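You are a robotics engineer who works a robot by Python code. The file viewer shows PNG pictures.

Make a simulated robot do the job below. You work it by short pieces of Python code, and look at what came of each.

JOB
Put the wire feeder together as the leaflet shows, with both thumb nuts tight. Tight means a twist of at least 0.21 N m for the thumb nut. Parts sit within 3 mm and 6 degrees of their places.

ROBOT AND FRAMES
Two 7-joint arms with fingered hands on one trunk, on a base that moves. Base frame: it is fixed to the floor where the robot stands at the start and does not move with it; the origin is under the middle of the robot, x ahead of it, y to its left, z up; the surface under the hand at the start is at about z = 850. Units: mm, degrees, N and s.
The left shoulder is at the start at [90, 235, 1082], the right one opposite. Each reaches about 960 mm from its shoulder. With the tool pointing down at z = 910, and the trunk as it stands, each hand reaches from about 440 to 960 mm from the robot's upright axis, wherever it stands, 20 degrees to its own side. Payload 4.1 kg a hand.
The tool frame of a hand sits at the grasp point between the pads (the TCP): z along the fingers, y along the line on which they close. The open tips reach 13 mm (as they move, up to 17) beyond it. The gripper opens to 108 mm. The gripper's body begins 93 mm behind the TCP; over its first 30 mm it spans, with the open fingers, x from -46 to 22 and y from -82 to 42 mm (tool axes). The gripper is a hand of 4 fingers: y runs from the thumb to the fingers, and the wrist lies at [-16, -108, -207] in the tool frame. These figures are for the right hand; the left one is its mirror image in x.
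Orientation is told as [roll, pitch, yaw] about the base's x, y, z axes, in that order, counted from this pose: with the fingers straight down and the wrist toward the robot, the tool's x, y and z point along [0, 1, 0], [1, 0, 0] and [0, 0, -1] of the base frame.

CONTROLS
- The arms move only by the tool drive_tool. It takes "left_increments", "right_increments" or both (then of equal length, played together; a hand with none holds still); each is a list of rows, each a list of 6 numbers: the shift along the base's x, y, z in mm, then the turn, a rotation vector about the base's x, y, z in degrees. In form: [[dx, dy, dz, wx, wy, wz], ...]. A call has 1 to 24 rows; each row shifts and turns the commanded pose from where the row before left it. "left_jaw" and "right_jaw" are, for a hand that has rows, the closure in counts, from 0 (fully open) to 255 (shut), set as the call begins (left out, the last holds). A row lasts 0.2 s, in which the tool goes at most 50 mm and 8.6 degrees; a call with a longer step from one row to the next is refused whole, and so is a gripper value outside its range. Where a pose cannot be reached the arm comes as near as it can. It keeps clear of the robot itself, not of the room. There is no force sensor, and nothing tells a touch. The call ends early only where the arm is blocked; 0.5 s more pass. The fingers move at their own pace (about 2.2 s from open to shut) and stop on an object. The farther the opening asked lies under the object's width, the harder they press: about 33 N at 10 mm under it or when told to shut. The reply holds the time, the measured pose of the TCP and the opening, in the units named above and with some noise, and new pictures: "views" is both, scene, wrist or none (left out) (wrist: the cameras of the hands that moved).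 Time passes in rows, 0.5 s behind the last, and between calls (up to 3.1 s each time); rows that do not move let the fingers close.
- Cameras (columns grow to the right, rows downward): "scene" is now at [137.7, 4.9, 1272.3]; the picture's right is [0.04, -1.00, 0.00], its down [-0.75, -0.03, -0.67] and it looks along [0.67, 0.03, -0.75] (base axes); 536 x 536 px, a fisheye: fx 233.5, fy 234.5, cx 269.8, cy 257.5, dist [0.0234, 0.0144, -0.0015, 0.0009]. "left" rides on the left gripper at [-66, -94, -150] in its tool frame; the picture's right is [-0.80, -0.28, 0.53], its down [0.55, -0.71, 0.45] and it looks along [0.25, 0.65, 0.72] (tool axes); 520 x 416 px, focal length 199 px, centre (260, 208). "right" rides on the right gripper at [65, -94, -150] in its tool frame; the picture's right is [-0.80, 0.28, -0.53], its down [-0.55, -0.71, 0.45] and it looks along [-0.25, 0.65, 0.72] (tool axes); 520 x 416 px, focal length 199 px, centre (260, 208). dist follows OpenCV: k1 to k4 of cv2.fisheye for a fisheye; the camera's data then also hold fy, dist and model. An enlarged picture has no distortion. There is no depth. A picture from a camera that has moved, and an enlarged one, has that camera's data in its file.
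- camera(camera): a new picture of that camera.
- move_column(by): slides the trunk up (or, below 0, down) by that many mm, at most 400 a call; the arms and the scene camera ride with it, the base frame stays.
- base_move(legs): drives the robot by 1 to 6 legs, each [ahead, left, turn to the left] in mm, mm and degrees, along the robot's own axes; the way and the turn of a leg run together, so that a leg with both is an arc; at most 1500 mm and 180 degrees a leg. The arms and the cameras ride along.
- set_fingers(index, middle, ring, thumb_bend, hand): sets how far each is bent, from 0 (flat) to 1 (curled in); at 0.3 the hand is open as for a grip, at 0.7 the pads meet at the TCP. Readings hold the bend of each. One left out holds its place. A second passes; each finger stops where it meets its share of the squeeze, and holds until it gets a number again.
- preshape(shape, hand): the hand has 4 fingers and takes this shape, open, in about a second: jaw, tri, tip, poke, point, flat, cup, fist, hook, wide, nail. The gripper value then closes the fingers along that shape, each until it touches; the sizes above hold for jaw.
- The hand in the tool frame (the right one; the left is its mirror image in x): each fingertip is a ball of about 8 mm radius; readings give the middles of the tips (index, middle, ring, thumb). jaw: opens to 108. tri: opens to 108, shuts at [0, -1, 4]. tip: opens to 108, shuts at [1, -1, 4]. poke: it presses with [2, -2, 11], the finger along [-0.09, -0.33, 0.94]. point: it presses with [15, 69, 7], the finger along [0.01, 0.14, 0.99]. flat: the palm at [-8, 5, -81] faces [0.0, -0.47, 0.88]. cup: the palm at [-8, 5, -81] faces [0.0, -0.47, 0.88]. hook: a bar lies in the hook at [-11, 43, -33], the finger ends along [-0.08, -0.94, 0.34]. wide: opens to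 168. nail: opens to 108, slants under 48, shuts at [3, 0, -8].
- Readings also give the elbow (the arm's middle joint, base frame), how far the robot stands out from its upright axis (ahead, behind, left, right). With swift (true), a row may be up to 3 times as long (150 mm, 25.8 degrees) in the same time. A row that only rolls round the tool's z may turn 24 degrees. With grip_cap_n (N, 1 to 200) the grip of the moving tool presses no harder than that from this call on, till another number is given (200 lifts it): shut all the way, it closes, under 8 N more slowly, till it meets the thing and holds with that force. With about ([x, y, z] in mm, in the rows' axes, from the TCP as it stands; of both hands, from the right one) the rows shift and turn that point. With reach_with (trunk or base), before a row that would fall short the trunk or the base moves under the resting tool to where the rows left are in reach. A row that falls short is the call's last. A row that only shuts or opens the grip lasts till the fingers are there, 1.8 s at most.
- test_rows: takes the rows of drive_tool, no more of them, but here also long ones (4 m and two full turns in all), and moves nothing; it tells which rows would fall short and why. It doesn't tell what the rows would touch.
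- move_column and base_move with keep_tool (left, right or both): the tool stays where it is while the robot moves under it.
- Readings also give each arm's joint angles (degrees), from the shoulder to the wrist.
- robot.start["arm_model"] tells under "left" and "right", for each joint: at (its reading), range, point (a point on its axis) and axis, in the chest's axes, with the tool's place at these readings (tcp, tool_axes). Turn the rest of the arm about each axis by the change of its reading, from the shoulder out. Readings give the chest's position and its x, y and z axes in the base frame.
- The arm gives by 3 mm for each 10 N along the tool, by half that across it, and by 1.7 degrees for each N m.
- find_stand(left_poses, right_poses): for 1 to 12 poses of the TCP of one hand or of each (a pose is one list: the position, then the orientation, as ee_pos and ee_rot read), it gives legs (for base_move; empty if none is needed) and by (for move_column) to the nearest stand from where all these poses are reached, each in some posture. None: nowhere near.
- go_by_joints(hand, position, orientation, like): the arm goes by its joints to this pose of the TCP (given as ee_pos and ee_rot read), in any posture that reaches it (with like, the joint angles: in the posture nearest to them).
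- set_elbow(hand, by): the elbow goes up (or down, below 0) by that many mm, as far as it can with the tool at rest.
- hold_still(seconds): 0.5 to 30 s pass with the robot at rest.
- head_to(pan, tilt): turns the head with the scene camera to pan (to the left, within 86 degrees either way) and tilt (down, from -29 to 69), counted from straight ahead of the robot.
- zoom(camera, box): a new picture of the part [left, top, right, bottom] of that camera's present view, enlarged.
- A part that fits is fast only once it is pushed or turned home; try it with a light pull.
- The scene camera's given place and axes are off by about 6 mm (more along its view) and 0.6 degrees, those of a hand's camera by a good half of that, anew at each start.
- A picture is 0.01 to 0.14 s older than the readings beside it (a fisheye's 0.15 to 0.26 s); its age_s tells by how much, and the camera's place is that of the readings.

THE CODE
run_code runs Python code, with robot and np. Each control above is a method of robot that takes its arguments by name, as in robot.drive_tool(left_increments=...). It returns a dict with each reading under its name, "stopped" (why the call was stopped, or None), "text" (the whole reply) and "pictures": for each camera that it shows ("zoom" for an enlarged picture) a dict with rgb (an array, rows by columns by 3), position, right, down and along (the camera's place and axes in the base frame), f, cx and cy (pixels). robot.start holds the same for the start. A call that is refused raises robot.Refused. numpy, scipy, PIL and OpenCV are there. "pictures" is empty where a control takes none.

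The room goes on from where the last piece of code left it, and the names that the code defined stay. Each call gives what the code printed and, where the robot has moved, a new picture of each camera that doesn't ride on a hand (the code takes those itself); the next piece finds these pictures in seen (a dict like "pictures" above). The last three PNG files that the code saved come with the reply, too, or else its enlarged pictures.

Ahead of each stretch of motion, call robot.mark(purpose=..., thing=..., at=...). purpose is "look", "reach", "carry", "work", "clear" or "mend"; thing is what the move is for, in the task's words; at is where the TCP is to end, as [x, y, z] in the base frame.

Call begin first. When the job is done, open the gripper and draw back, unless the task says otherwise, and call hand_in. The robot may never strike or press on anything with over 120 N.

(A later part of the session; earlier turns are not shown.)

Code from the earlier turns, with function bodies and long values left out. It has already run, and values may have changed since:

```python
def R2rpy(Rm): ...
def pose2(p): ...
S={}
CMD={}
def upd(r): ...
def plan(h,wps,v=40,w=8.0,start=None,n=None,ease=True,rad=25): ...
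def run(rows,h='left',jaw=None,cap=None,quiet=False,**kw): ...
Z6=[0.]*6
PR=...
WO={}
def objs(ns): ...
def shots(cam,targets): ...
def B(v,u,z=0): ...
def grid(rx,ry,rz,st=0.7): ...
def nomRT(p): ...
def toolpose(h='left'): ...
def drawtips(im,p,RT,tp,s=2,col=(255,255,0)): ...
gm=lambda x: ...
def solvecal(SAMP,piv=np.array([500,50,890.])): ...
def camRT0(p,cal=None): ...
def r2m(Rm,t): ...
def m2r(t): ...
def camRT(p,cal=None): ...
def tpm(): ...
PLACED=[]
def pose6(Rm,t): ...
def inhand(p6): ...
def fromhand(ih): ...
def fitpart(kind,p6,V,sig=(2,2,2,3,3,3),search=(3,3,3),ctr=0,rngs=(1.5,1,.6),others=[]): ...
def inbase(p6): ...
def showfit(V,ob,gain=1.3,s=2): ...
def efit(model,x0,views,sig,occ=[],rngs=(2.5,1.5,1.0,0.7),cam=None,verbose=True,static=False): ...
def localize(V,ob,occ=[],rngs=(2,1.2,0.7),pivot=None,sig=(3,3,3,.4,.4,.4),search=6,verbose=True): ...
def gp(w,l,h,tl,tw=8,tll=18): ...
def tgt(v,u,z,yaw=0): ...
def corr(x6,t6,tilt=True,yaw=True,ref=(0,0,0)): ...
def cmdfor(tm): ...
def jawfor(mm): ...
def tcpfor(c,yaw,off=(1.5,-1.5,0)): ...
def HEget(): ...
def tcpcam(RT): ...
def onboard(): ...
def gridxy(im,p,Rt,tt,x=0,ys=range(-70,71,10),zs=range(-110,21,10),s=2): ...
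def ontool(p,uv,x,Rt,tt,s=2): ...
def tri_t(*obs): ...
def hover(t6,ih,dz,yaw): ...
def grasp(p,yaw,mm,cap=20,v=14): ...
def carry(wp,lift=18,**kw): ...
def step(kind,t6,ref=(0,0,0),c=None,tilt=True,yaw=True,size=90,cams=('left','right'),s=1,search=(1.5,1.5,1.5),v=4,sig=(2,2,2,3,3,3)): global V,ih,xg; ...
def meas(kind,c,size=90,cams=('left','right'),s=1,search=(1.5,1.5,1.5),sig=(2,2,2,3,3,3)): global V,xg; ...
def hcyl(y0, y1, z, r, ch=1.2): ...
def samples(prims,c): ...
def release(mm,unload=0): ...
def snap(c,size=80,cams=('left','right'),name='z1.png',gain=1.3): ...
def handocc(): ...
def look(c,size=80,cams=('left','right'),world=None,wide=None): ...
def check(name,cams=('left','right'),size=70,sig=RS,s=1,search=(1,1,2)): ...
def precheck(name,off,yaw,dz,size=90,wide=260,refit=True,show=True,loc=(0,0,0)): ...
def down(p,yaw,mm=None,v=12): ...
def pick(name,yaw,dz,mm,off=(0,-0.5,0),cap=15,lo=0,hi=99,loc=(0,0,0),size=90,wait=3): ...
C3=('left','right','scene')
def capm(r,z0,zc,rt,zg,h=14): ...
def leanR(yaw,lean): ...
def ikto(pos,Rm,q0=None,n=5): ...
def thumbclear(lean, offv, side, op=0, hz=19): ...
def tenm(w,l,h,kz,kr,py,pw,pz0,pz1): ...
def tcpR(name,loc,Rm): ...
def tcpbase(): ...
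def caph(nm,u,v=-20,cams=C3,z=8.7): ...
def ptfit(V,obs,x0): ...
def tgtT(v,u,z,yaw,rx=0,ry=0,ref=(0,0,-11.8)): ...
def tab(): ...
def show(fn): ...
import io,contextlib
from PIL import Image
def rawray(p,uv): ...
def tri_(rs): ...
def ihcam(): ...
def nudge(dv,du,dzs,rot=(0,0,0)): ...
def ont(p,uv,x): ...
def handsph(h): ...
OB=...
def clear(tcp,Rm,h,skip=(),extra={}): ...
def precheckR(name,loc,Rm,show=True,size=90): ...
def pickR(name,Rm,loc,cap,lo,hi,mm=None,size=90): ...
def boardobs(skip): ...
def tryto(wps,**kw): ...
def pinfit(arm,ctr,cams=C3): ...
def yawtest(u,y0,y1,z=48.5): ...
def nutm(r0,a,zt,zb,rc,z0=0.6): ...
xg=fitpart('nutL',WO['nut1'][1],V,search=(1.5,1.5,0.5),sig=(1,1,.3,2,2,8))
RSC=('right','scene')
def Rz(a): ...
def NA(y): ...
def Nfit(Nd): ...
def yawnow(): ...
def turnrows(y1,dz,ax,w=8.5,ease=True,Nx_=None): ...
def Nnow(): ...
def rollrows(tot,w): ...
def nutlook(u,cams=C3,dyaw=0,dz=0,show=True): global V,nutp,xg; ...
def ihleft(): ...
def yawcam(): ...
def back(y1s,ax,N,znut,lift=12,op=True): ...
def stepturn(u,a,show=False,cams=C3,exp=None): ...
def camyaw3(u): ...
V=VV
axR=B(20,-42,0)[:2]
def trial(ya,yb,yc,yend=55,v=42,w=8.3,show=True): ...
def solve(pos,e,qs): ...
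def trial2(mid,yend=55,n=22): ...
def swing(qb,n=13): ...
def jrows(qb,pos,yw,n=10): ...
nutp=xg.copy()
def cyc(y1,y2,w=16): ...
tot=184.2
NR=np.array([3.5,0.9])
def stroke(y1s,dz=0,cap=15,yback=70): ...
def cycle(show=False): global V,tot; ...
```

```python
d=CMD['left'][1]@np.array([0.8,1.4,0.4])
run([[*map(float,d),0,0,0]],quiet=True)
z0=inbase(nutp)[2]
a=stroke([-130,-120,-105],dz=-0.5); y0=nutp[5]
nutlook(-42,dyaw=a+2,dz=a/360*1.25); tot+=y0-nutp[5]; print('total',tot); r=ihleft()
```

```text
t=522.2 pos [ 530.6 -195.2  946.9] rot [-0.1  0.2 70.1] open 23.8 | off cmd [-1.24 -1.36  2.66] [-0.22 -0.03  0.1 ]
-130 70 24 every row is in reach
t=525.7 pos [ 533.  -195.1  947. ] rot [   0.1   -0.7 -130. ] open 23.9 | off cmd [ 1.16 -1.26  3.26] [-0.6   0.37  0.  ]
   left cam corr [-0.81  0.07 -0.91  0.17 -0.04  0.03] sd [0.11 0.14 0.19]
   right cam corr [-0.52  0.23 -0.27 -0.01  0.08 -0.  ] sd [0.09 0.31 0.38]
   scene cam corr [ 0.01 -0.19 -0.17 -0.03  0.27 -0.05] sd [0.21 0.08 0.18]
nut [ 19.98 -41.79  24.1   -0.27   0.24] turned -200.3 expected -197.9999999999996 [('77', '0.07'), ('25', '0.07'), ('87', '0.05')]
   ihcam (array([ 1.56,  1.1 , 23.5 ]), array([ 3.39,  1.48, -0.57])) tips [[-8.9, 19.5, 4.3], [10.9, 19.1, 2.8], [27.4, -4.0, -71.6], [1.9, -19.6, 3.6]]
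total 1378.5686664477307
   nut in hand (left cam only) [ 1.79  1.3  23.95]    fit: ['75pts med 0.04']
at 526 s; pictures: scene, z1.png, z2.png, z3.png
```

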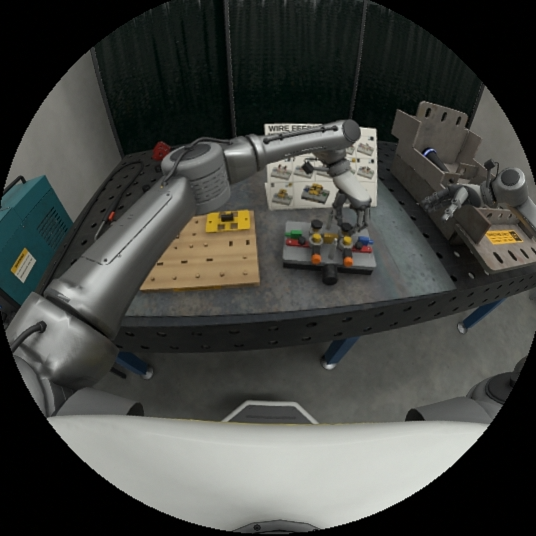

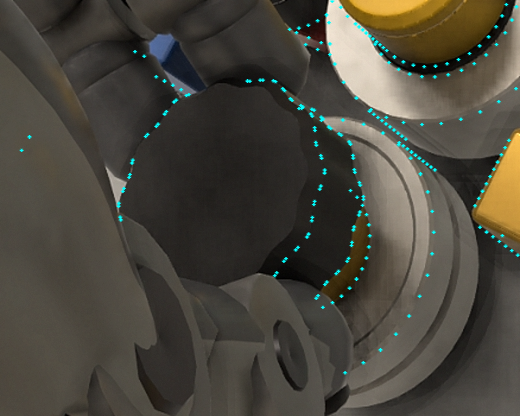

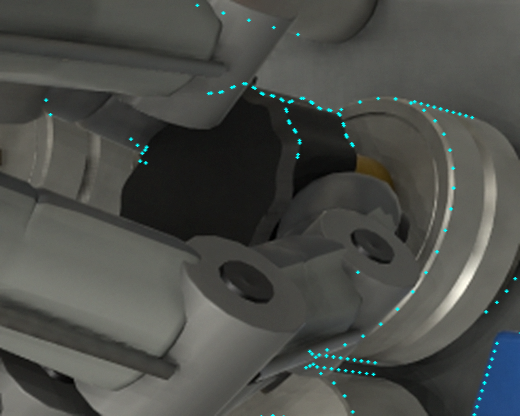

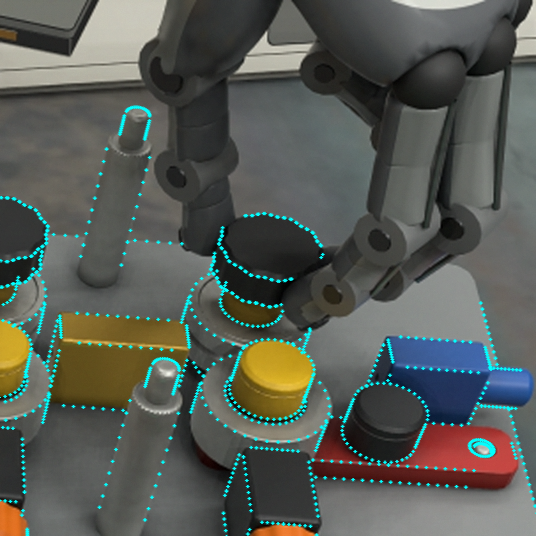

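```python
z0=inbase(nutp)[2]
back([70,62,55],axR,np.array([3.7,0.2]),z0+0.1)
with contextlib.redirect_stdout(io.StringIO()): V=look(B(20,-42,40),70,('left',))
r=ihleft(); assert np.hypot(r[0]-1,r[1])<3.2 and 22<r[2]<26
run([Z6],jaw=jawfor(8),cap=26); print(S['left_fingertips'])
cyc(-130,-100)
y0=nutp[5]
run([[0,0,-0.6,0,0,0]]+rollrows(-95,14))
nutlook(-42,dyaw=-93,dz=-0.33); tot+=y0-nutp[5]; print('total',tot,'read',S['left_ee_rot'][2]-yawnow(),'cam',yawcam()-yawnow())
```

```text
t=527.2 pos [ 530.9 -194.6  944.8] rot [  -0.2   -0.1 -129.8] open 35.2 | off cmd [-0.94 -0.76  1.06] [0.05 0.22 0.2 ]
back to 70 22.6
t=530.4 pos [ 532.4 -194.2  946.2] rot [ 0.  -0.1 70.5] open 33.9 | off cmd [0.49 0.53 2.43] [ 0.09 -0.03  0.5 ]
   nut in hand (left cam only) [ 2.05 -0.01 24.29]    fit: ['112pts med 0.03']
t=531.7 pos [ 531.1 -195.6  944.9] rot [ 0.  -0.2 70.2] open 21.5 | off cmd [-0.81 -0.87  1.13] [ 0.19 -0.07  0.2 ]
[[-10.3, 18.0, 3.7], [9.8, 18.0, 3.4], [26.7, -8.1, -65.7], [1.4, -21.3, 2.4]]
-130 -100 17 every row is in reach
t=534.0 pos [ 531.1 -195.1  945.6] rot [  0.3   0.  -24.8] open 21.6 | off cmd [-0.81 -0.37  2.43] [ 0.27 -0.13  0.2 ]
   left cam corr [-2.28  0.02 -0.54  0.12  0.13  0.03] sd [0.07 0.1  0.16]
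   right cam corr [-0.31  0.6  -0.61  0.02  0.1   0.02] sd [0.14 0.28 0.32]
   scene cam corr [-0.29  0.06 -0.05 -0.06  0.22 -0.07] sd [0.2  0.09 0.19]
nut [ 19.88 -42.28  24.14   0.03  -0.05] turned -91.0 expected -93 [('83', '0.04'), ('90', '0.06'), ('25', '0.07')]
   ihcam (array([ 0.83,  1.44, 23.52]), array([ 1.9 , -0.38,  0.06])) tips [[-8.9, 18.9, 3.1], [9.8, 18.0, 3.4], [26.7, -4.1, -70.6], [0.9, -19.9, 3.1]]
total 1469.5303292378787 read 0.19999999999980034 cam 0.4400648957490638
at 534 s; pictures: scene, z1.png, z2.png, z3.png
```

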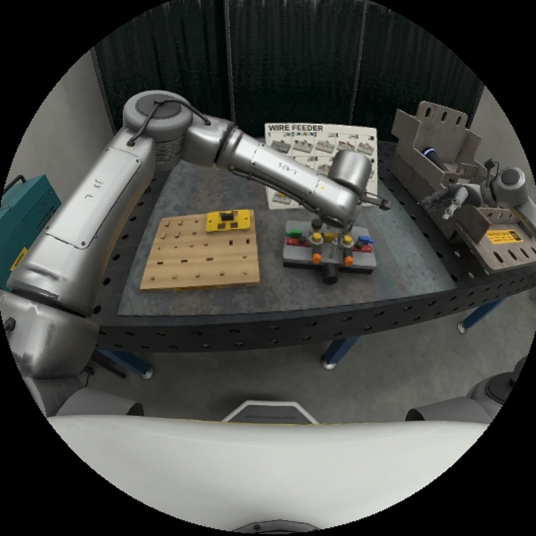

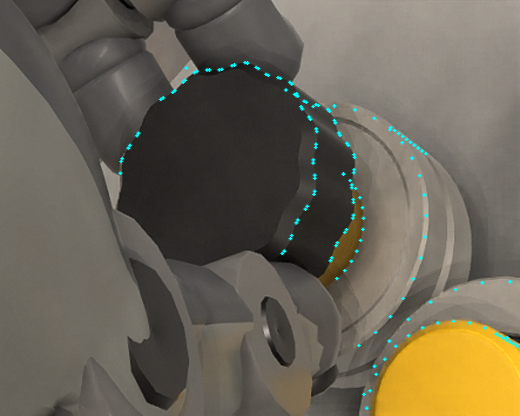

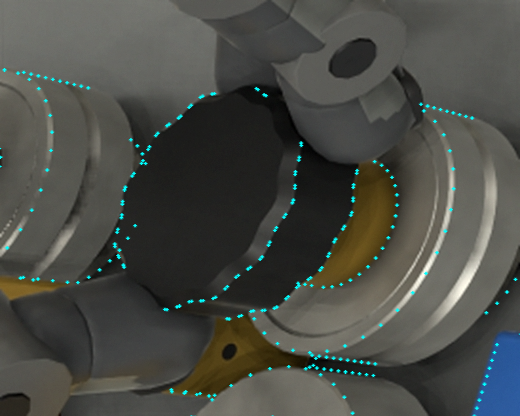

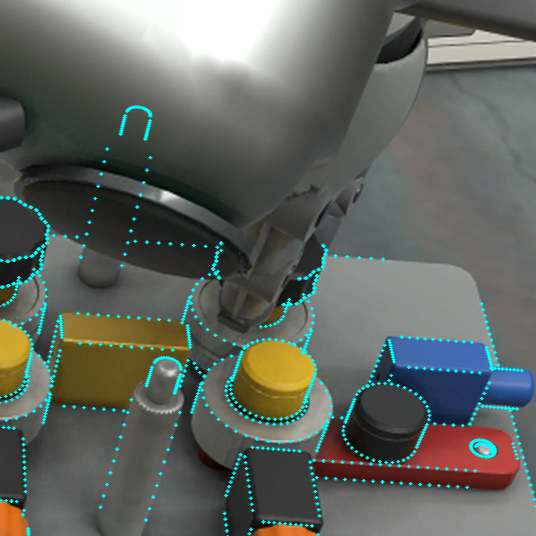

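```python
base_give=0.4
while yawnow()>-112:
    t=stepturn(-42,18,exp=11); tot+=t
    if t<11 or yawcam()-yawnow()-base_give>0.7: break
print('total',tot); showfit(V,[(PR['nutL'],pose2(xg))],s=1); print(ihcam())
```

```text
hand -43 read 0.5 cam 0.77 | nut turned 15.7 of 18 z 23.65 | tips [[-8.9, 18.9], [9.8, 18.0], [0.9, -19.9]] 21.6
hand -61 read 0.6 cam 0.78 | nut turned 16.1 of 18 z 23.74 | tips [[-8.9, 18.9], [9.8, 18.0], [0.9, -19.9]] 21.7
hand -79 read 0.8 cam 0.92 | nut turned 14.0 of 18 z 23.63 | tips [[-8.9, 18.9], [9.8, 18.0], [1.5, -19.2]] 21.7
hand -97 read 1.2 cam 1.37 | nut turned 10.8 of 18 z 23.60 | tips [[-8.1, 18.8], [10.3, 16.2], [0.9, -20.4]] 21.9
total 1526.1871807801008
(array([ 0.83,  1.34, 23.02]), array([ 3.15,  1.94, -0.99]))
at 538 s; pictures: scene, z1.png, z2.png, z3.png
```

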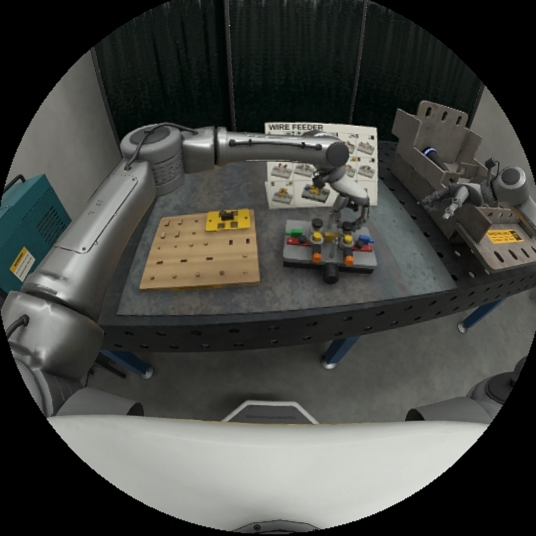

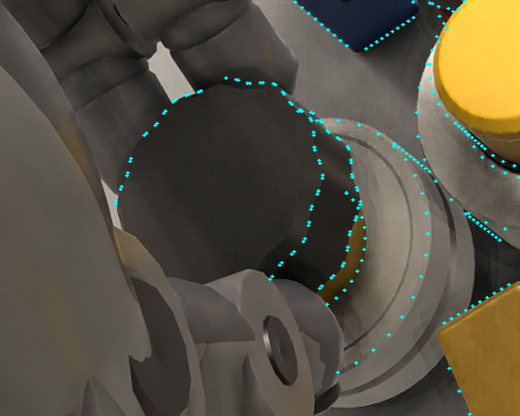

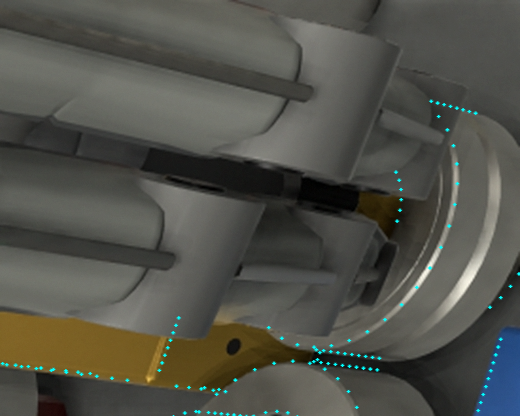

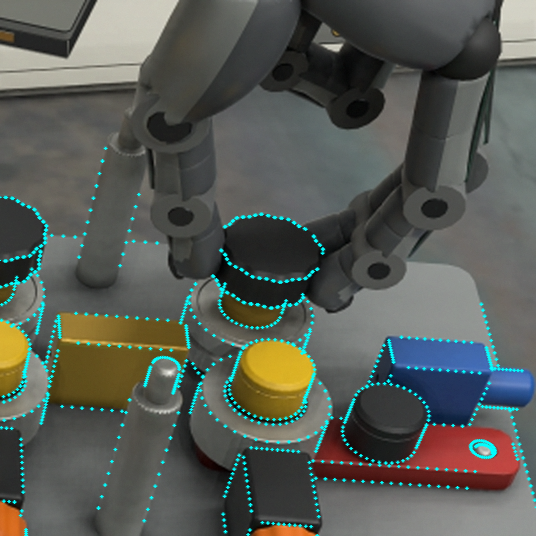

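```python
y_load=camyaw3(-42); r_load=S['left_ee_rot'][2]
robot.mark(purpose='clear',thing='thumb nut (right shaft)',at=[532,-195,1000])
run([Z6],jaw=jawfor(36),cap=200)
y_free=camyaw3(-42); print(y_load,y_free,r_load,S['left_ee_rot'][2],'twist N m',(y_load[0]-y_free[0])/1.7)
nutlook(-42)
WO['nutRight']=('nutL',nutp.copy()); PLACED.append('nutRight'); OB['nR']=('c',20,-42,16,50)
print(WO['guard'],S['left_joint angles'])
```

```text
t=539.9 pos [ 530.7 -194.1  945.7] rot [ -0.1  -0.2 -96.8] open 38.4 | off cmd [-1.21  0.63  2.53] [-0.19  0.12  0.2 ]
(np.float64(-95.63207707143555), np.float64(0.0008944623801410948)) (np.float64(-96.71096147695584), np.float64(0.0009426130109048839)) -95.8 -96.8 twist N m 0.6346378856001756
   left cam corr [-0.41  0.58 -0.72  0.14  0.33 -0.07] sd [0.05 0.11 0.15]
   right cam corr [-2.    0.85  0.25  0.01  0.06 -0.04] sd [0.09 0.32 0.4 ]
   scene cam corr [-0.04 -0.13 -0.29 -0.05  0.24 -0.04] sd [0.2  0.08 0.18]
nut [ 20.01 -41.69  23.83   0.14  -0.34] turned 1.2 expected 0 [('114', '0.05'), ('2', '0.01'), ('116', '0.06')]
   ihcam (array([ 1.97,  1.27, 22.83]), array([ 2.12,  1.99, -0.93])) tips [[-9.7, 25.4, 3.6], [9.2, 25.8, 4.0], [27.3, -7.8, -59.9], [2.0, -27.7, 2.2]]
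('guard', array([623.  , 155.81, 880.17,   0.  ,   0.  ,   7.65])) [95.2, 20.3, -79.8, 78.7, 113.0, -50.1, -26.8]
at 540 s; pictures: scene, z1.png, z2.png, z3.png
```

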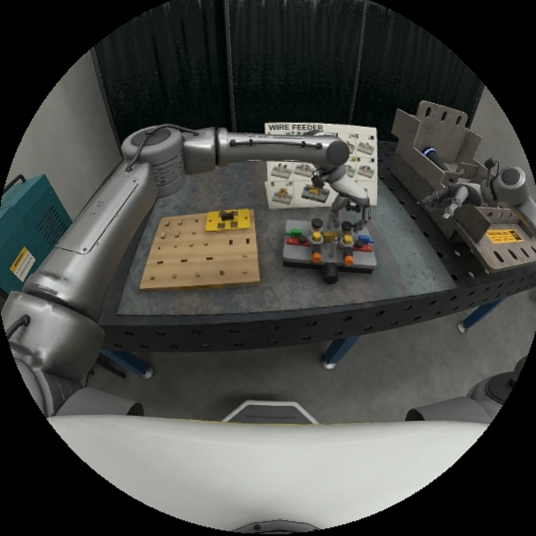

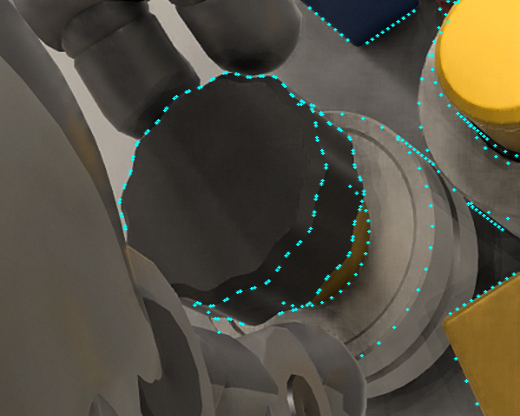

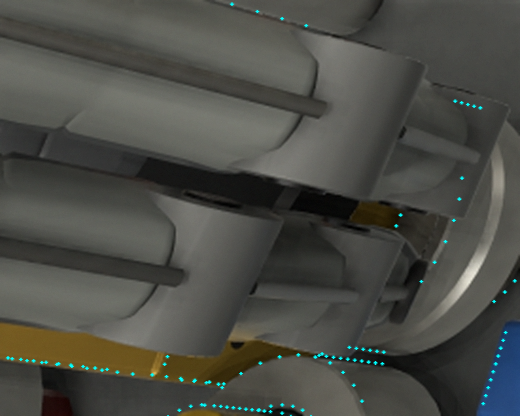

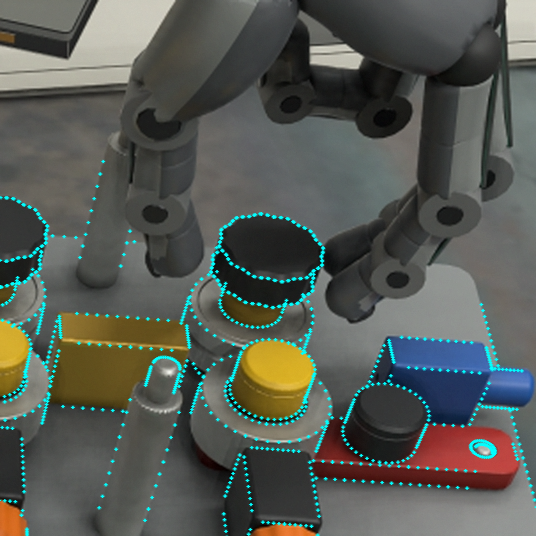

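```python
TP=np.array([0.5,-0.6,3.5])
Rm=leanR(7.65,0); eT=R2rpy(Rm); pT=cmdfor(tcpR('guard',(0,0,14),Rm))
c=CMD['left'][0]; e0=R2rpy(CMD['left'][1])
wps=[(c+[0,4,58],e0),([590,0,1005],[0,0,-40]),(pT+[0,-15,62],eT-[0,0,4]),(pT+[0,0,28],eT)]
rows=[[0,0,7,0,0,0],[0,0,13,0,0,0]]+plan('left',wps,start=(c+[0,0,20],CMD['left'][1]),v=42,w=8.3,rad=22)
pG=cmdfor(B(0,0,61+14+3.5))
extra=[[0,0,-28,0,0,0],[0,0,100,0,0,0]]; d=pG+[0,0,45]-(pT+[0,0,100]); extra+=[[*map(float,d/3),0,0,-34.07]]*3+[[0,0,-45,0,0,0]]
t=robot.test_rows(left_increments=rows+extra[:24-len(rows)])['text']; print(len(rows),t[:200]); assert 'every row' in t
robot.mark(purpose='reach',thing='guard',at=[float(x) for x in pT])
run(rows+[Z6]); print(S['left_joint angles'])
print(precheckR('guard',(0,0,14),Rm,size=170), S['left_opening'])
snap(WO['guard'][1][:3],size=170,cams=C3,name='z2.png')
```

```text
17 every row is in reach
left fingertips at the last pose, as now bent (base frame): [[505.0, -175.0, 974.0], [523.0, -176.0, 974.0], [543.0, -144.0, 1038.0], [519.0, -123.0, 975.0]]
t=543.8 pos [621.6 157.  929.6] rot [-0.3  0.2  7.9] open 38.4 | off cmd [-0.02  0.67  2.83] [-0.32  0.16  0.25]
[98.0, 54.6, -108.7, 110.6, 53.4, -57.9, 101.6]
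   corr [ 1.81 -1.51 -0.13 -0.14 -0.16  0.  ] tcp by camera [624.12 155.35 925.72] [-0.36 -0.03  8.13] by reading [624.63 157.43 927.  ]
   fit: ['230pts med 0.07']
   part shift [ 0.01 -0.02  0.05]
[ -0.44   0.03 -28.44] 38.4
at 544 s; pictures: scene, z1.png, z2.png
```

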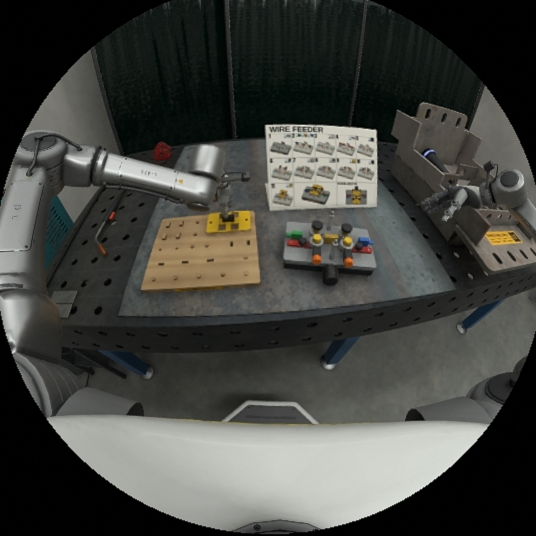

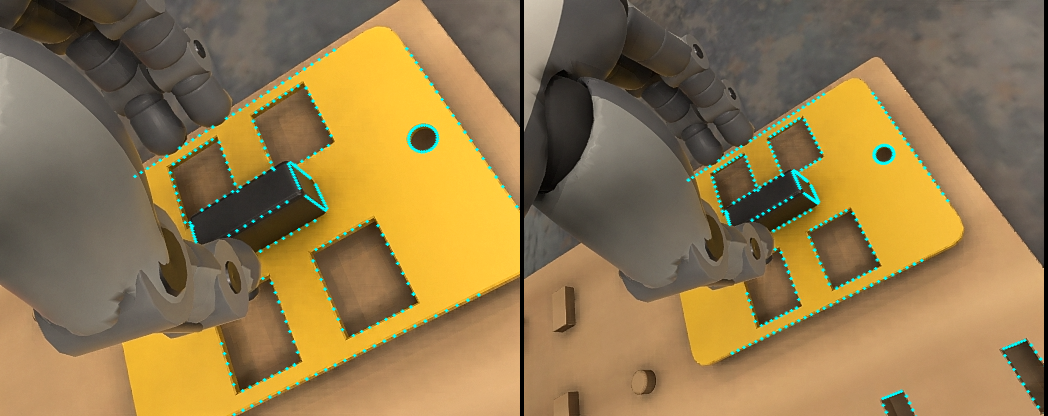

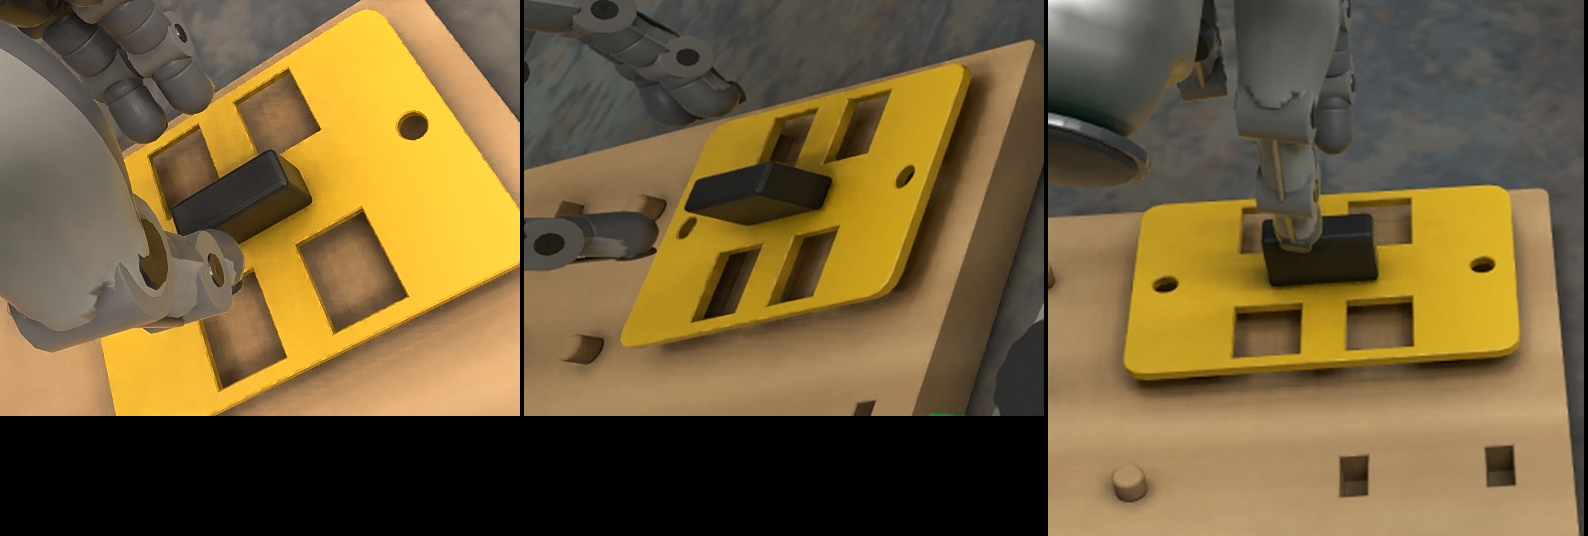

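```python
nom={'green':(0,96,0),'brass':(0,0,0),'blue':(0,-96,0),'T1':(-59,-42,0),'T2':(-59,42,0),'drvL':(20,42,8),'drvR':(20,-42,8),'prsL':(-20,42,8),'prsR':(-20,-42,8),'capYL':(-20,42,24),'capYR':(-20,-42,24),'capKL':(-20,80,8),'capKR':(-20,-80,8),'nutLeft':(20,42,24),'nutRight':(20,-42,24),'armL':(-20,80,0),'armR':(-20,-80,0)}
def verify(names,cams=RSC):
    for k in names:
        kind=WO[k][0]; sig=(1.5,1.5,1.5,3,3,0.01) if kind in('prs','capK') else (1.5,1.5,1.5,3,3,4)
        with contextlib.redirect_stdout(io.StringIO()) as f_:
            x=check(k,cams=cams,size=130 if k.startswith('arm') else 80,sig=sig)
        b=inbase(x); print(f'{k:9s}',np.round(b[:3]-nom[k],1),'tilt',np.round(b[3:5],1),'yaw',round(b[5],1),[l.strip() for l in f_.getvalue().split('\n') if 'fit:' in l])
verify(nom.keys())
snap(B(0,0,15),size=250,cams=RSC,name='z1.png')
im=Image.open('z1.png'); im.resize((int(im.width*1.8),int(im.height*1.8)),Image.LANCZOS).save('z1.png')
```

```text
green     [ 0.1 -0.2 -0.2] tilt [-0.5 -0.4] yaw 0.7 ["fit: ['52pts med 0.05', '33pts med 0.11']"]
brass     [-0.4  0.3  0.5] tilt [-0.2  0.2] yaw 0.5 ["fit: ['45pts med 0.06', '29pts med 0.06']"]
blue      [-0.3  0.2  0.3] tilt [ 0.7 -0.5] yaw -179.4 ["fit: ['75pts med 0.06', '35pts med 0.07']"]
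T1        [-0.3 -0.2  0.8] tilt [-0.1  0.3] yaw -89.9 ["fit: ['73pts med 0.09', '44pts med 0.04']"]
T2        [-0.3  0.1  0.8] tilt [ 0.  -0.1] yaw -89.5 ["fit: ['68pts med 0.08', '31pts med 0.11']"]
drvL      [0.1 0.4 0.2] tilt [ 1.  -0.4] yaw 0.0 ["fit: ['26pts med 0.09', '17pts med 0.08']"]
drvR      [-0.2  0.1 -0.1] tilt [ 0.4 -0. ] yaw 0.0 ["fit: ['28pts med 0.05', '16pts med 0.07']"]
prsL      [-0.9  0.5  0.2] tilt [ 0.7 -0.2] yaw -0.0 ["fit: ['47pts med 0.07', '37pts med 0.08']"]
prsR      [-0.8 -0.2  0.5] tilt [ 0.8 -0. ] yaw 0.0 ["fit: ['55pts med 0.05', '48pts med 0.05']"]
capYL     [-1.   0.3  0.5] tilt [0.2 0.2] yaw 0.0 ["fit: ['39pts med 0.04', '37pts med 0.07']"]
capYR     [-1.1 -0.2  0.6] tilt [-0.3  0.4] yaw -0.0 ["fit: ['45pts med 0.05', '35pts med 0.05']"]
capKL     [0.1 0.1 0.1] tilt [0.3 0.6] yaw 0.0 ["fit: ['22pts med 0.07', '30pts med 0.08']"]
capKR     [-0.1  0.6  1.4] tilt [-1.1 -0.9] yaw -0.0 ["fit: ['34pts med 0.05', '19pts med 0.14']"]
nutLeft   [ 0.   0.3 -0.3] tilt [ 0.4 -0.4] yaw 39.9 ["fit: ['131pts med 0.05', '99pts med 0.06']"]
nutRight  [-0.1  0.1 -0.2] tilt [ 0.1 -0.2] yaw 35.0 ["fit: ['138pts med 0.05', '107pts med 0.06']"]
armL      [ 0.5  0.4 -0.2] tilt [-0.3  2.1] yaw 179.0 ["fit: ['24pts med 0.12', '42pts med 0.07']"]
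armR      [-0.6 -0.2  0.1] tilt [-0.2  0.6] yaw 1.1 ["fit: ['52pts med 0.05', '27pts med 0.04']"]
at 544 s; pictures: z1.png
```

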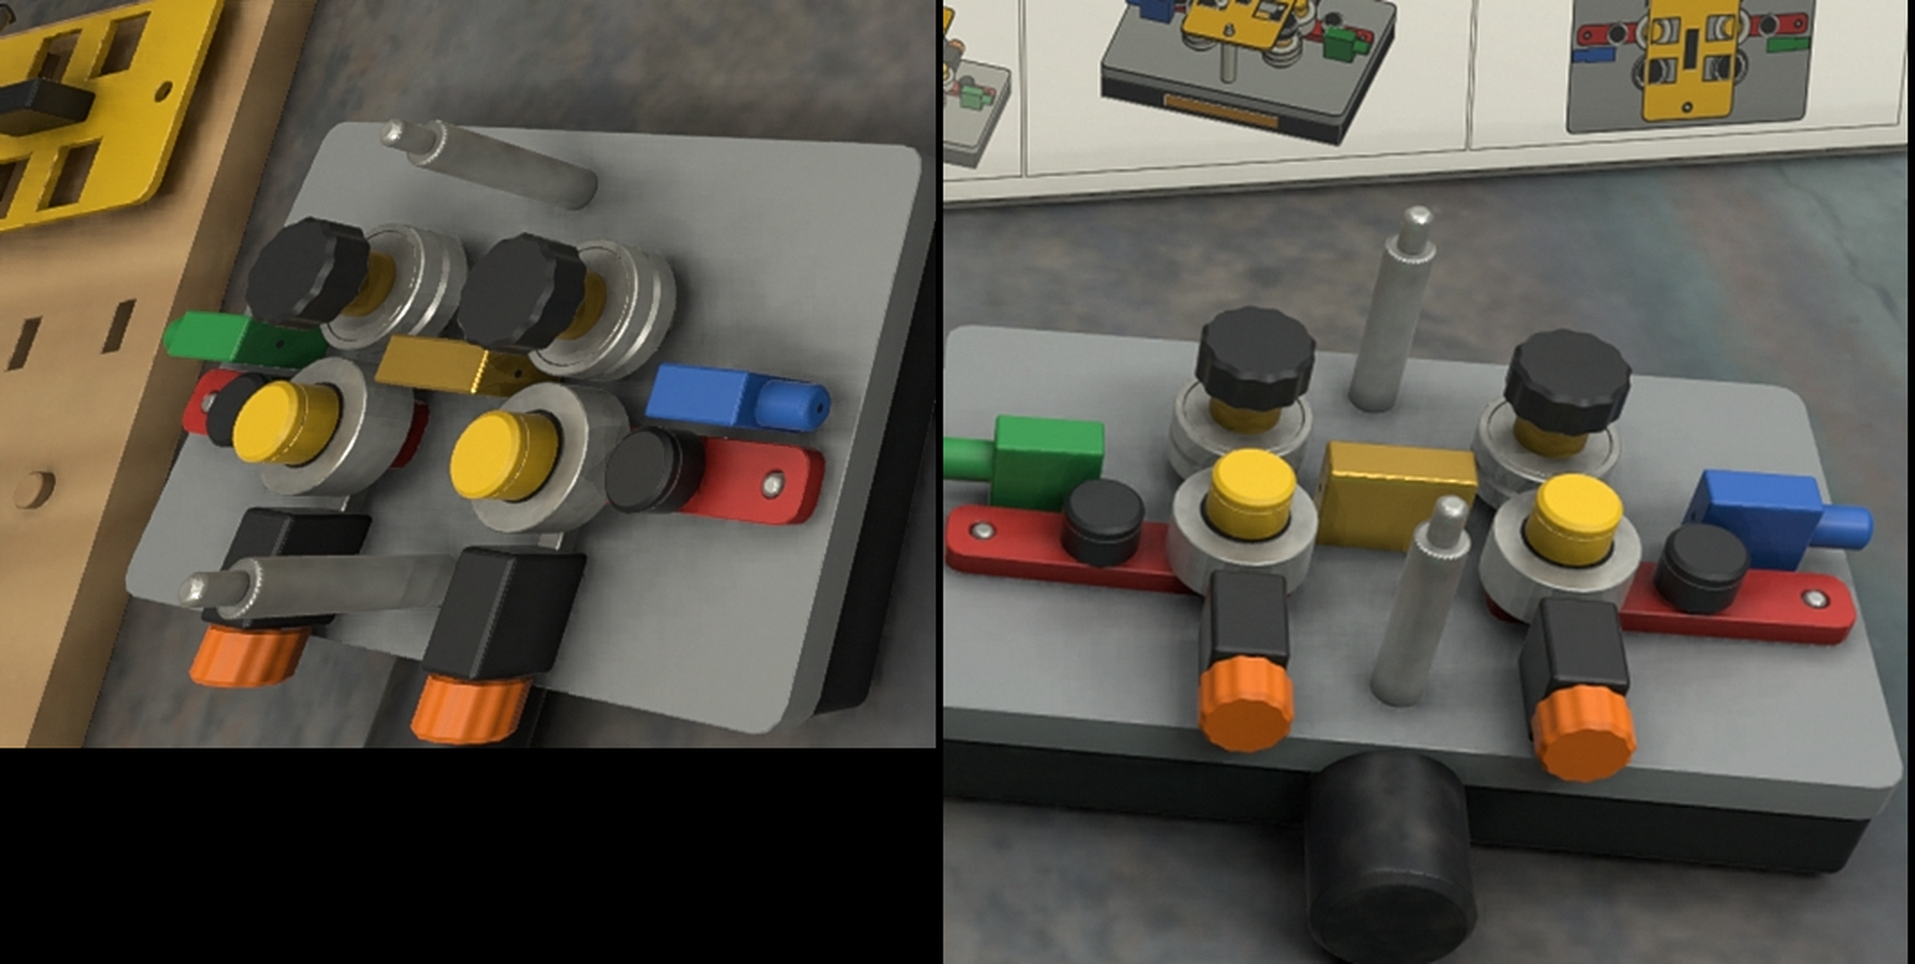

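```python
ih=pickR('guard',Rm,(0,0,14),20,3,16,mm=26,size=170)
cG=WO['guard'][1][:3]
VV=shots('left',[(cG,170),(cG,300)])
x=localize(VV,objs(['board']),occ=handocc()+objs(['guard']),pivot=cG,search=3,sig=(2,2,1.5,.25,.25,.25),rngs=(1.5,1,.6),verbose=False); print(x)
V=[VV[0]]; xg=fitpart('guard',WO['guard'][1],V,search=(1.5,1.5,1),sig=(2,2,1,2,2,2)); print(xg,WO['guard'][1],ihcam(),inhand(xg)[1])
```

```text
corr [ 1.81 -1.52 -0.12 -0.18 -0.15 -0.04] tcp by camera [624.13 155.38 925.73] [-0.4  -0.02  8.08] by reading [624.63 157.43 927.  ]
   fit: ['234pts med 0.07']
   part shift [ 0.03 -0.01  0.02]
descent [ -0.44   0.   -28.45]
t=545.0 pos [620.8 157.5 901. ] rot [-0.1  0.2  7.8] open 24.4 | off cmd [-0.47  1.17  2.08] [-0.13  0.18  0.15]
   corr [ 0.64  0.57 -1.22  0.02 -0.06 -0.06] tcp by camera [624.46 155.76 898.14] [-0.33 -0.    8.03] by reading [623.84 157.97 898.4 ]
   fit: ['198pts med 0.07']
   part shift [ 0.01 -0.03  0.04]
rest [-0.78 -0.39 -0.46]
t=546.7 pos [620.4 157.6 900.7] rot [-0.2  0.1  7.8] open 6.0 | off cmd [-0.32  1.54  2.1 ] [-0.21  0.07  0.15]
[[-10.1, 9.5, 4.9], [9.2, 10.8, 4.1], [27.0, -5.8, -67.1], [0.2, -14.7, 2.5]]
[ 0.7  -0.17  0.06 -0.01 -0.   -0.06]
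   fit: ['165pts med 0.06']
   sd [0.11 0.07 0.18 0.22 0.19 0.12]
[623.64 155.29 880.7    0.25   0.22   6.4 ] [623.   155.81 880.17   0.     0.     7.65] (array([ 0.01, -0.6 , 17.79]), array([ 3.51, -0.6 , -0.12])) [-2.74 -0.16 17.41]
at 547 s; pictures: scene, z3.png
```

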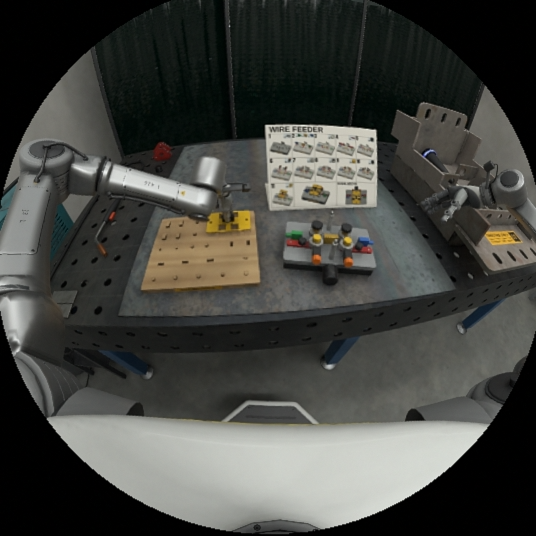

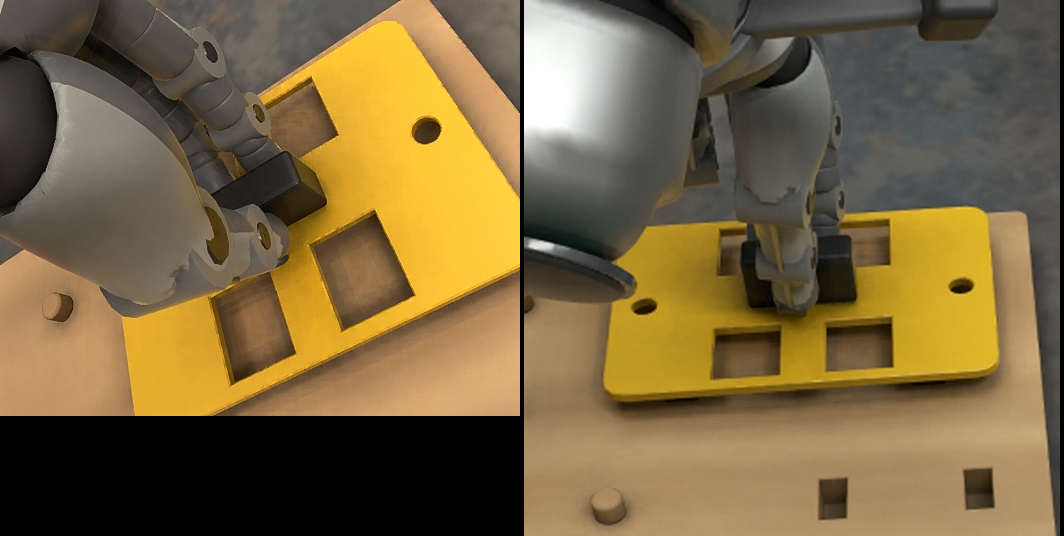

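```python
ih=inhand(xg); ihc=ihcam()[0]; WO_g=WO.pop('guard')
yG=-94.57+1.45; RG=leanR(yG,0); eG=R2rpy(RG)
ph=B(0,0,92)-RG@ihc-np.array([1.6,1.2,-0.4])
wps=[([615,135,975],[0,0,2]),([565,10,1015],[0,0,-45]),(ph+[4,20,10],eG+[0,0,4]),(ph,eG)]
c=CMD['left'][0]; rows=[[0,0,6,0,0,0],[0,0,18,0,0,0]]+plan('left',wps,start=(c+[0,0,24],CMD['left'][1]),v=36,w=7.5,rad=25)+[Z6]
t=robot.test_rows(left_increments=rows+[[0,0,-36,0,0,0]])['text']; print(len(rows),t[:200]); assert 'every row' in t
print(np.round(c+np.cumsum(np.array(rows)[:,:3],0)))
robot.mark(purpose='carry',thing='guard',at=[float(x) for x in ph-[0,0,30]])
run(rows); print(S['left_fingertips'],S['left_joint angles'])
GS=(2,2,2,3,3,3)
meas('guard',B(0,0,85),size=180,sig=GS,cams=C3,search=(3,3,3)); print(ihcam())
```

```text
19 every row is in reach
left fingertips at the last pose, as now bent (base frame): [[506.0, -163.0, 967.0], [525.0, -164.0, 968.0], [544.0, -148.0, 1039.0], [517.0, -139.0, 969.0]]
[[ 621.  156.  905.]
 [ 621.  156.  923.]
 [ 619.  149.  940.]
 [ 614.  134.  969.]
 [ 607.  114.  982.]
 [ 599.   95.  988.]
 [ 592.   77.  994.]
 [ 584.   58. 1000.]
 [ 577.   39. 1006.]
 [ 569.   20. 1011.]
 [ 562.   -1. 1014.]
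 [ 555.  -23. 1015.]
 [ 548.  -46. 1015.]
 [ 541.  -69. 1015.]
 [ 534.  -91. 1016.]
 [ 527. -114. 1016.]
 [ 520. -139. 1012.]
 [ 517. -153. 1006.]
 [ 517. -153. 1006.]]
t=551.0 pos [ 517.  -151.8 1008. ] rot [ -0.3   0.  -92.8] open 6.2 | off cmd [-0.38  1.07  2.24] [0.02 0.3  0.32]
[[-10.1, 9.5, 4.9], [9.2, 10.8, 4.1], [27.2, -4.4, -71.2], [0.2, -14.7, 2.5]] [101.0, 29.9, -82.5, 90.0, 115.6, -47.2, -18.9]
   left cam corr [-1.7   1.42 -1.43 -0.13  0.13 -0.03] sd [0.26 0.26 0.21]
   right cam corr [-1.86  0.94  0.25 -0.1   0.07  0.03] sd [0.11 0.21 0.28]
   scene cam corr [ 0.24 -0.51 -0.46 -0.01  0.2  -0.01] sd [0.18 0.08 0.18]
   fit: ['110pts med 0.12', '204pts med 0.08', '111pts med 0.13']
   sd [0.04 0.05 0.04 0.05 0.07 0.06]
in base [ -0.26   1.28  91.88   0.39  -0.09 -89.67] in hand [-2.26 -1.95 17.54] was [-2.74 -0.16 17.41]
(array([ 0.19,  0.27, 18.11]), array([ 1.46,  3.4 , -0.2 ]))
at 551 s; pictures: scene, z1.png, z2.png, z3.png
```

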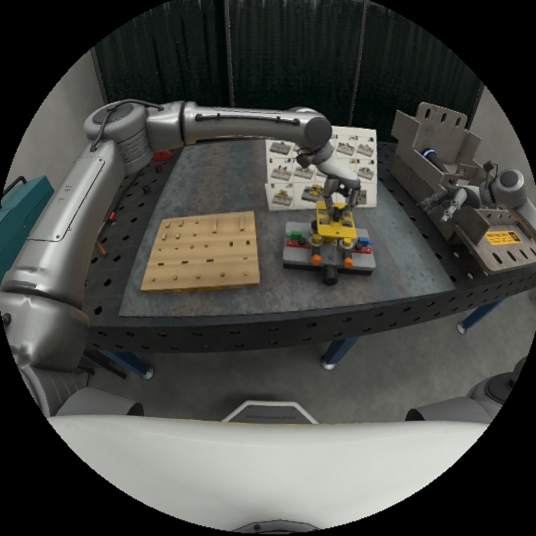

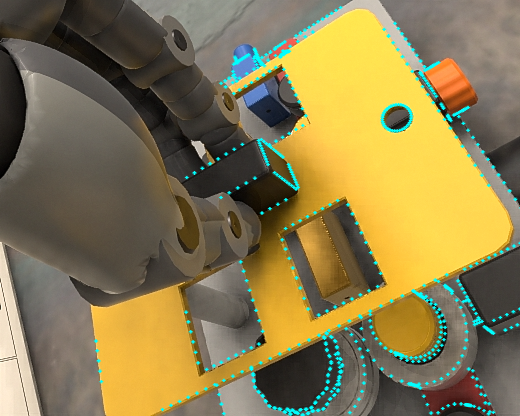

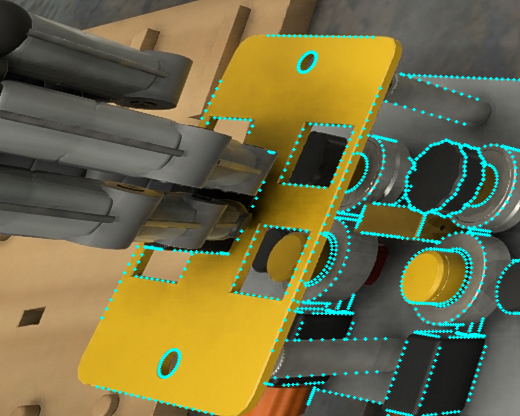

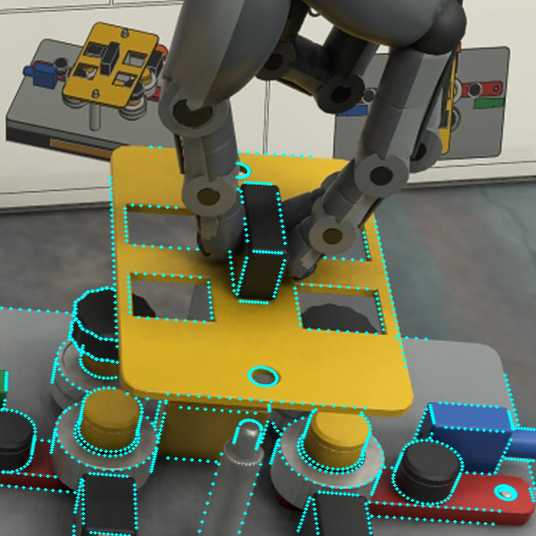

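```python
snap(WO_g[1][:3]-[0,0,8],size=190,cams=('scene',),name='z1.png')
a=robot.zoom(camera='scene',box=[268,178,312,212])['pictures']['zoom']['rgb']; Image.fromarray(a).resize((900,int(900*a.shape[0]/a.shape[1])),Image.LANCZOS).save('z2.png')
```

```text
at 551 s; pictures: z1.png, z2.png
```

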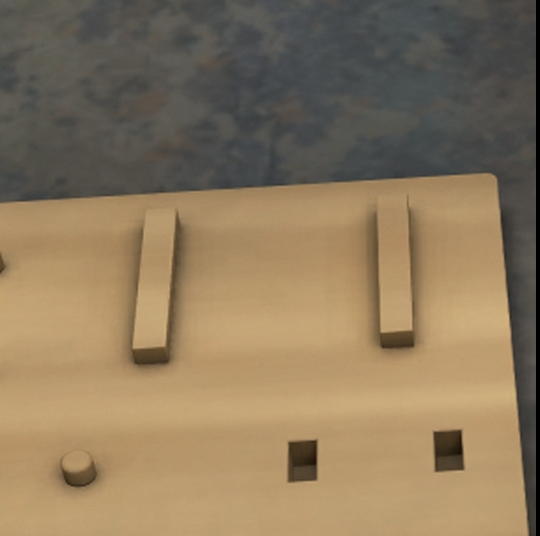

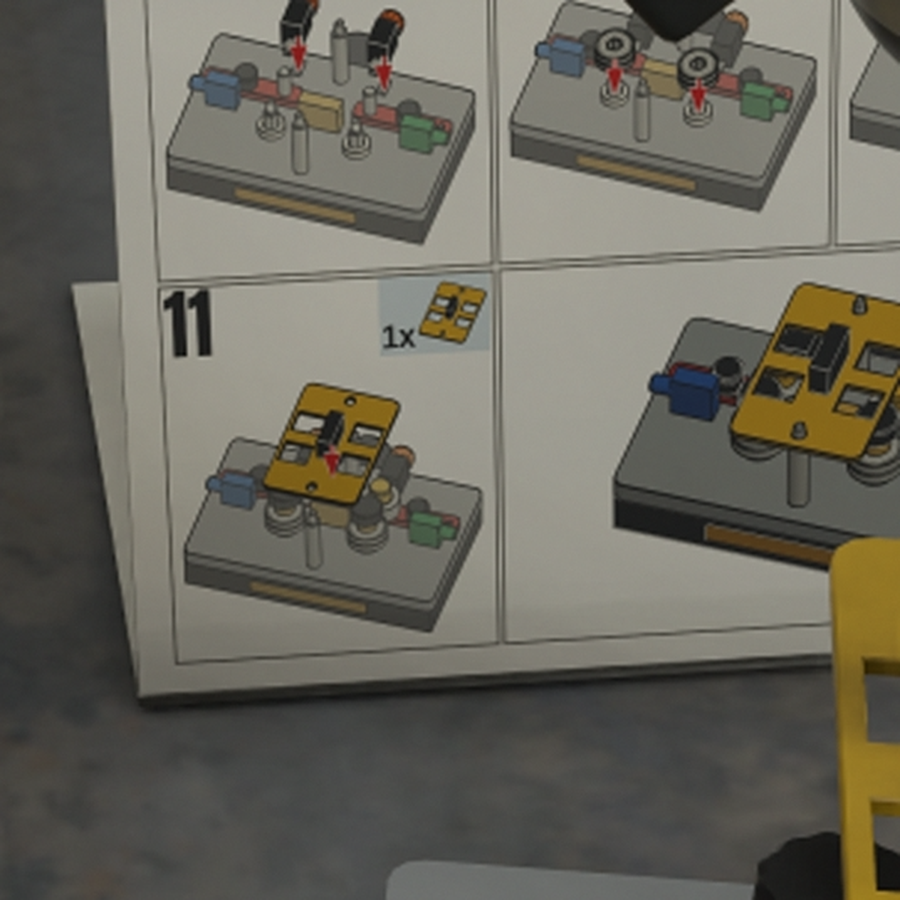

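```python
ih=inhand(xg)
nudge(0.25,-1.0,[-5,-7,-5.2],rot=(-0.3,0,-0.3))
meas('guard',B(0,0,72),size=170,sig=GS,cams=C3,search=(1.5,1.5,2)); print(ihcam())
```

```text
t=552.3 pos [ 517.6 -152.8  990.3] rot [ -0.3  -0.5 -93.2] open 6.2 | off cmd [0.05 1.09 1.74] [-0.18  0.33  0.22]
   left cam corr [-2.58 -0.45 -1.14  0.08  0.22 -0.14] sd [0.11 0.13 0.17]
   right cam corr [-1.99  0.79  0.25 -0.22  0.03  0.01] sd [0.15 0.27 0.34]
   scene cam corr [ 0.31 -0.   -0.55 -0.09  0.21  0.  ] sd [0.2  0.09 0.21]
   fit: ['127pts med 0.14', '166pts med 0.09', '163pts med 0.10']
   sd [0.04 0.04 0.04 0.05 0.08 0.06]
in base [  0.01  -0.07  74.18   0.06  -0.59 -90.64] in hand [-2.7  -1.66 17.52] was [-2.26 -1.95 17.54]
(array([-0.09, -0.54, 17.85]), array([ 1.73,  2.29, -0.97]))
at 552 s; pictures: scene, z1.png, z2.png, z3.png
```

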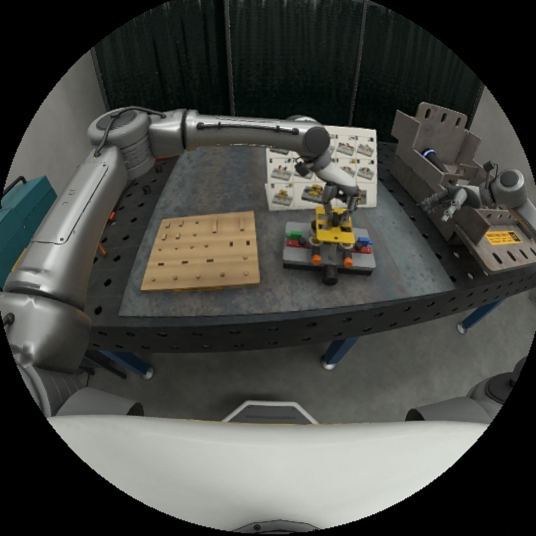

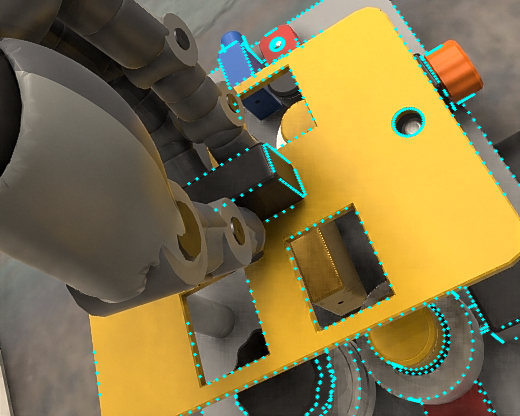

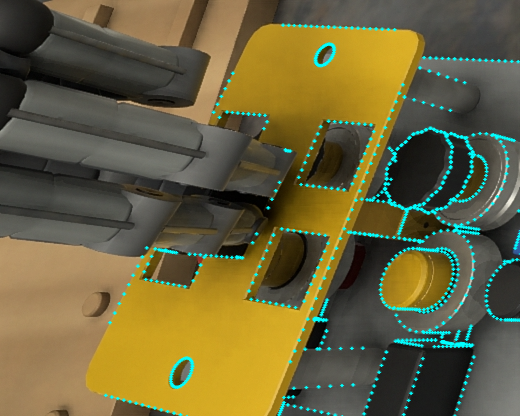

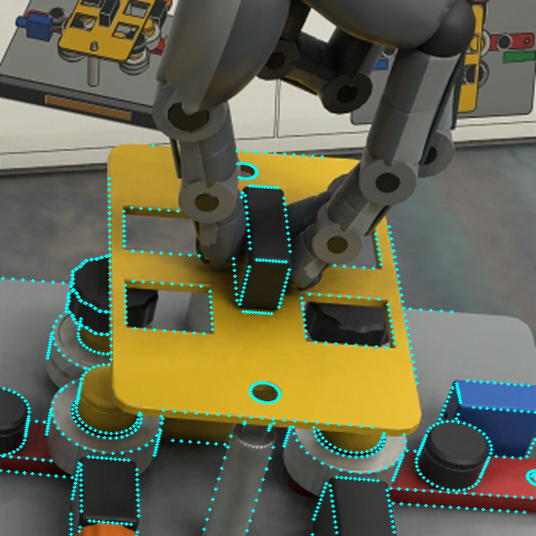

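```python
ih=inhand(xg)
nudge(0,0,[-0.8,-2.5,-3.2],rot=(0,0.4,0.5))
meas('guard',B(0,0,66),size=170,sig=GS,cams=C3,search=(1.5,1.5,3)); print(ihcam())
```

```text
t=553.6 pos [ 518.2 -153.4  984.7] rot [ -0.4  -0.3 -92.7] open 6.2 | off cmd [0.65 0.49 2.64] [0.02 0.02 0.22]
   left cam corr [-2.22  0.88 -0.25 -0.31 -0.1  -0.06] sd [0.09 0.11 0.14]
   right cam corr [-1.42  1.36 -0.49  0.14  0.21  0.1 ] sd [0.08 0.19 0.18]
   scene cam corr [ 0.17 -0.14 -0.31 -0.02  0.21 -0.02] sd [0.22 0.09 0.22]
   fit: ['80pts med 0.15', '211pts med 0.12', '147pts med 0.08']
   sd [0.04 0.04 0.04 0.05 0.07 0.06]
in base [  0.76   0.02  67.73  -0.18   0.22 -90.28] in hand [-2.53 -2.26 18.38] was [-2.7  -1.66 17.52]
(array([ 0.79,  0.3 , 18.32]), array([ 1.56,  3.28, -0.45]))
at 554 s; pictures: scene, z1.png, z2.png, z3.png
```

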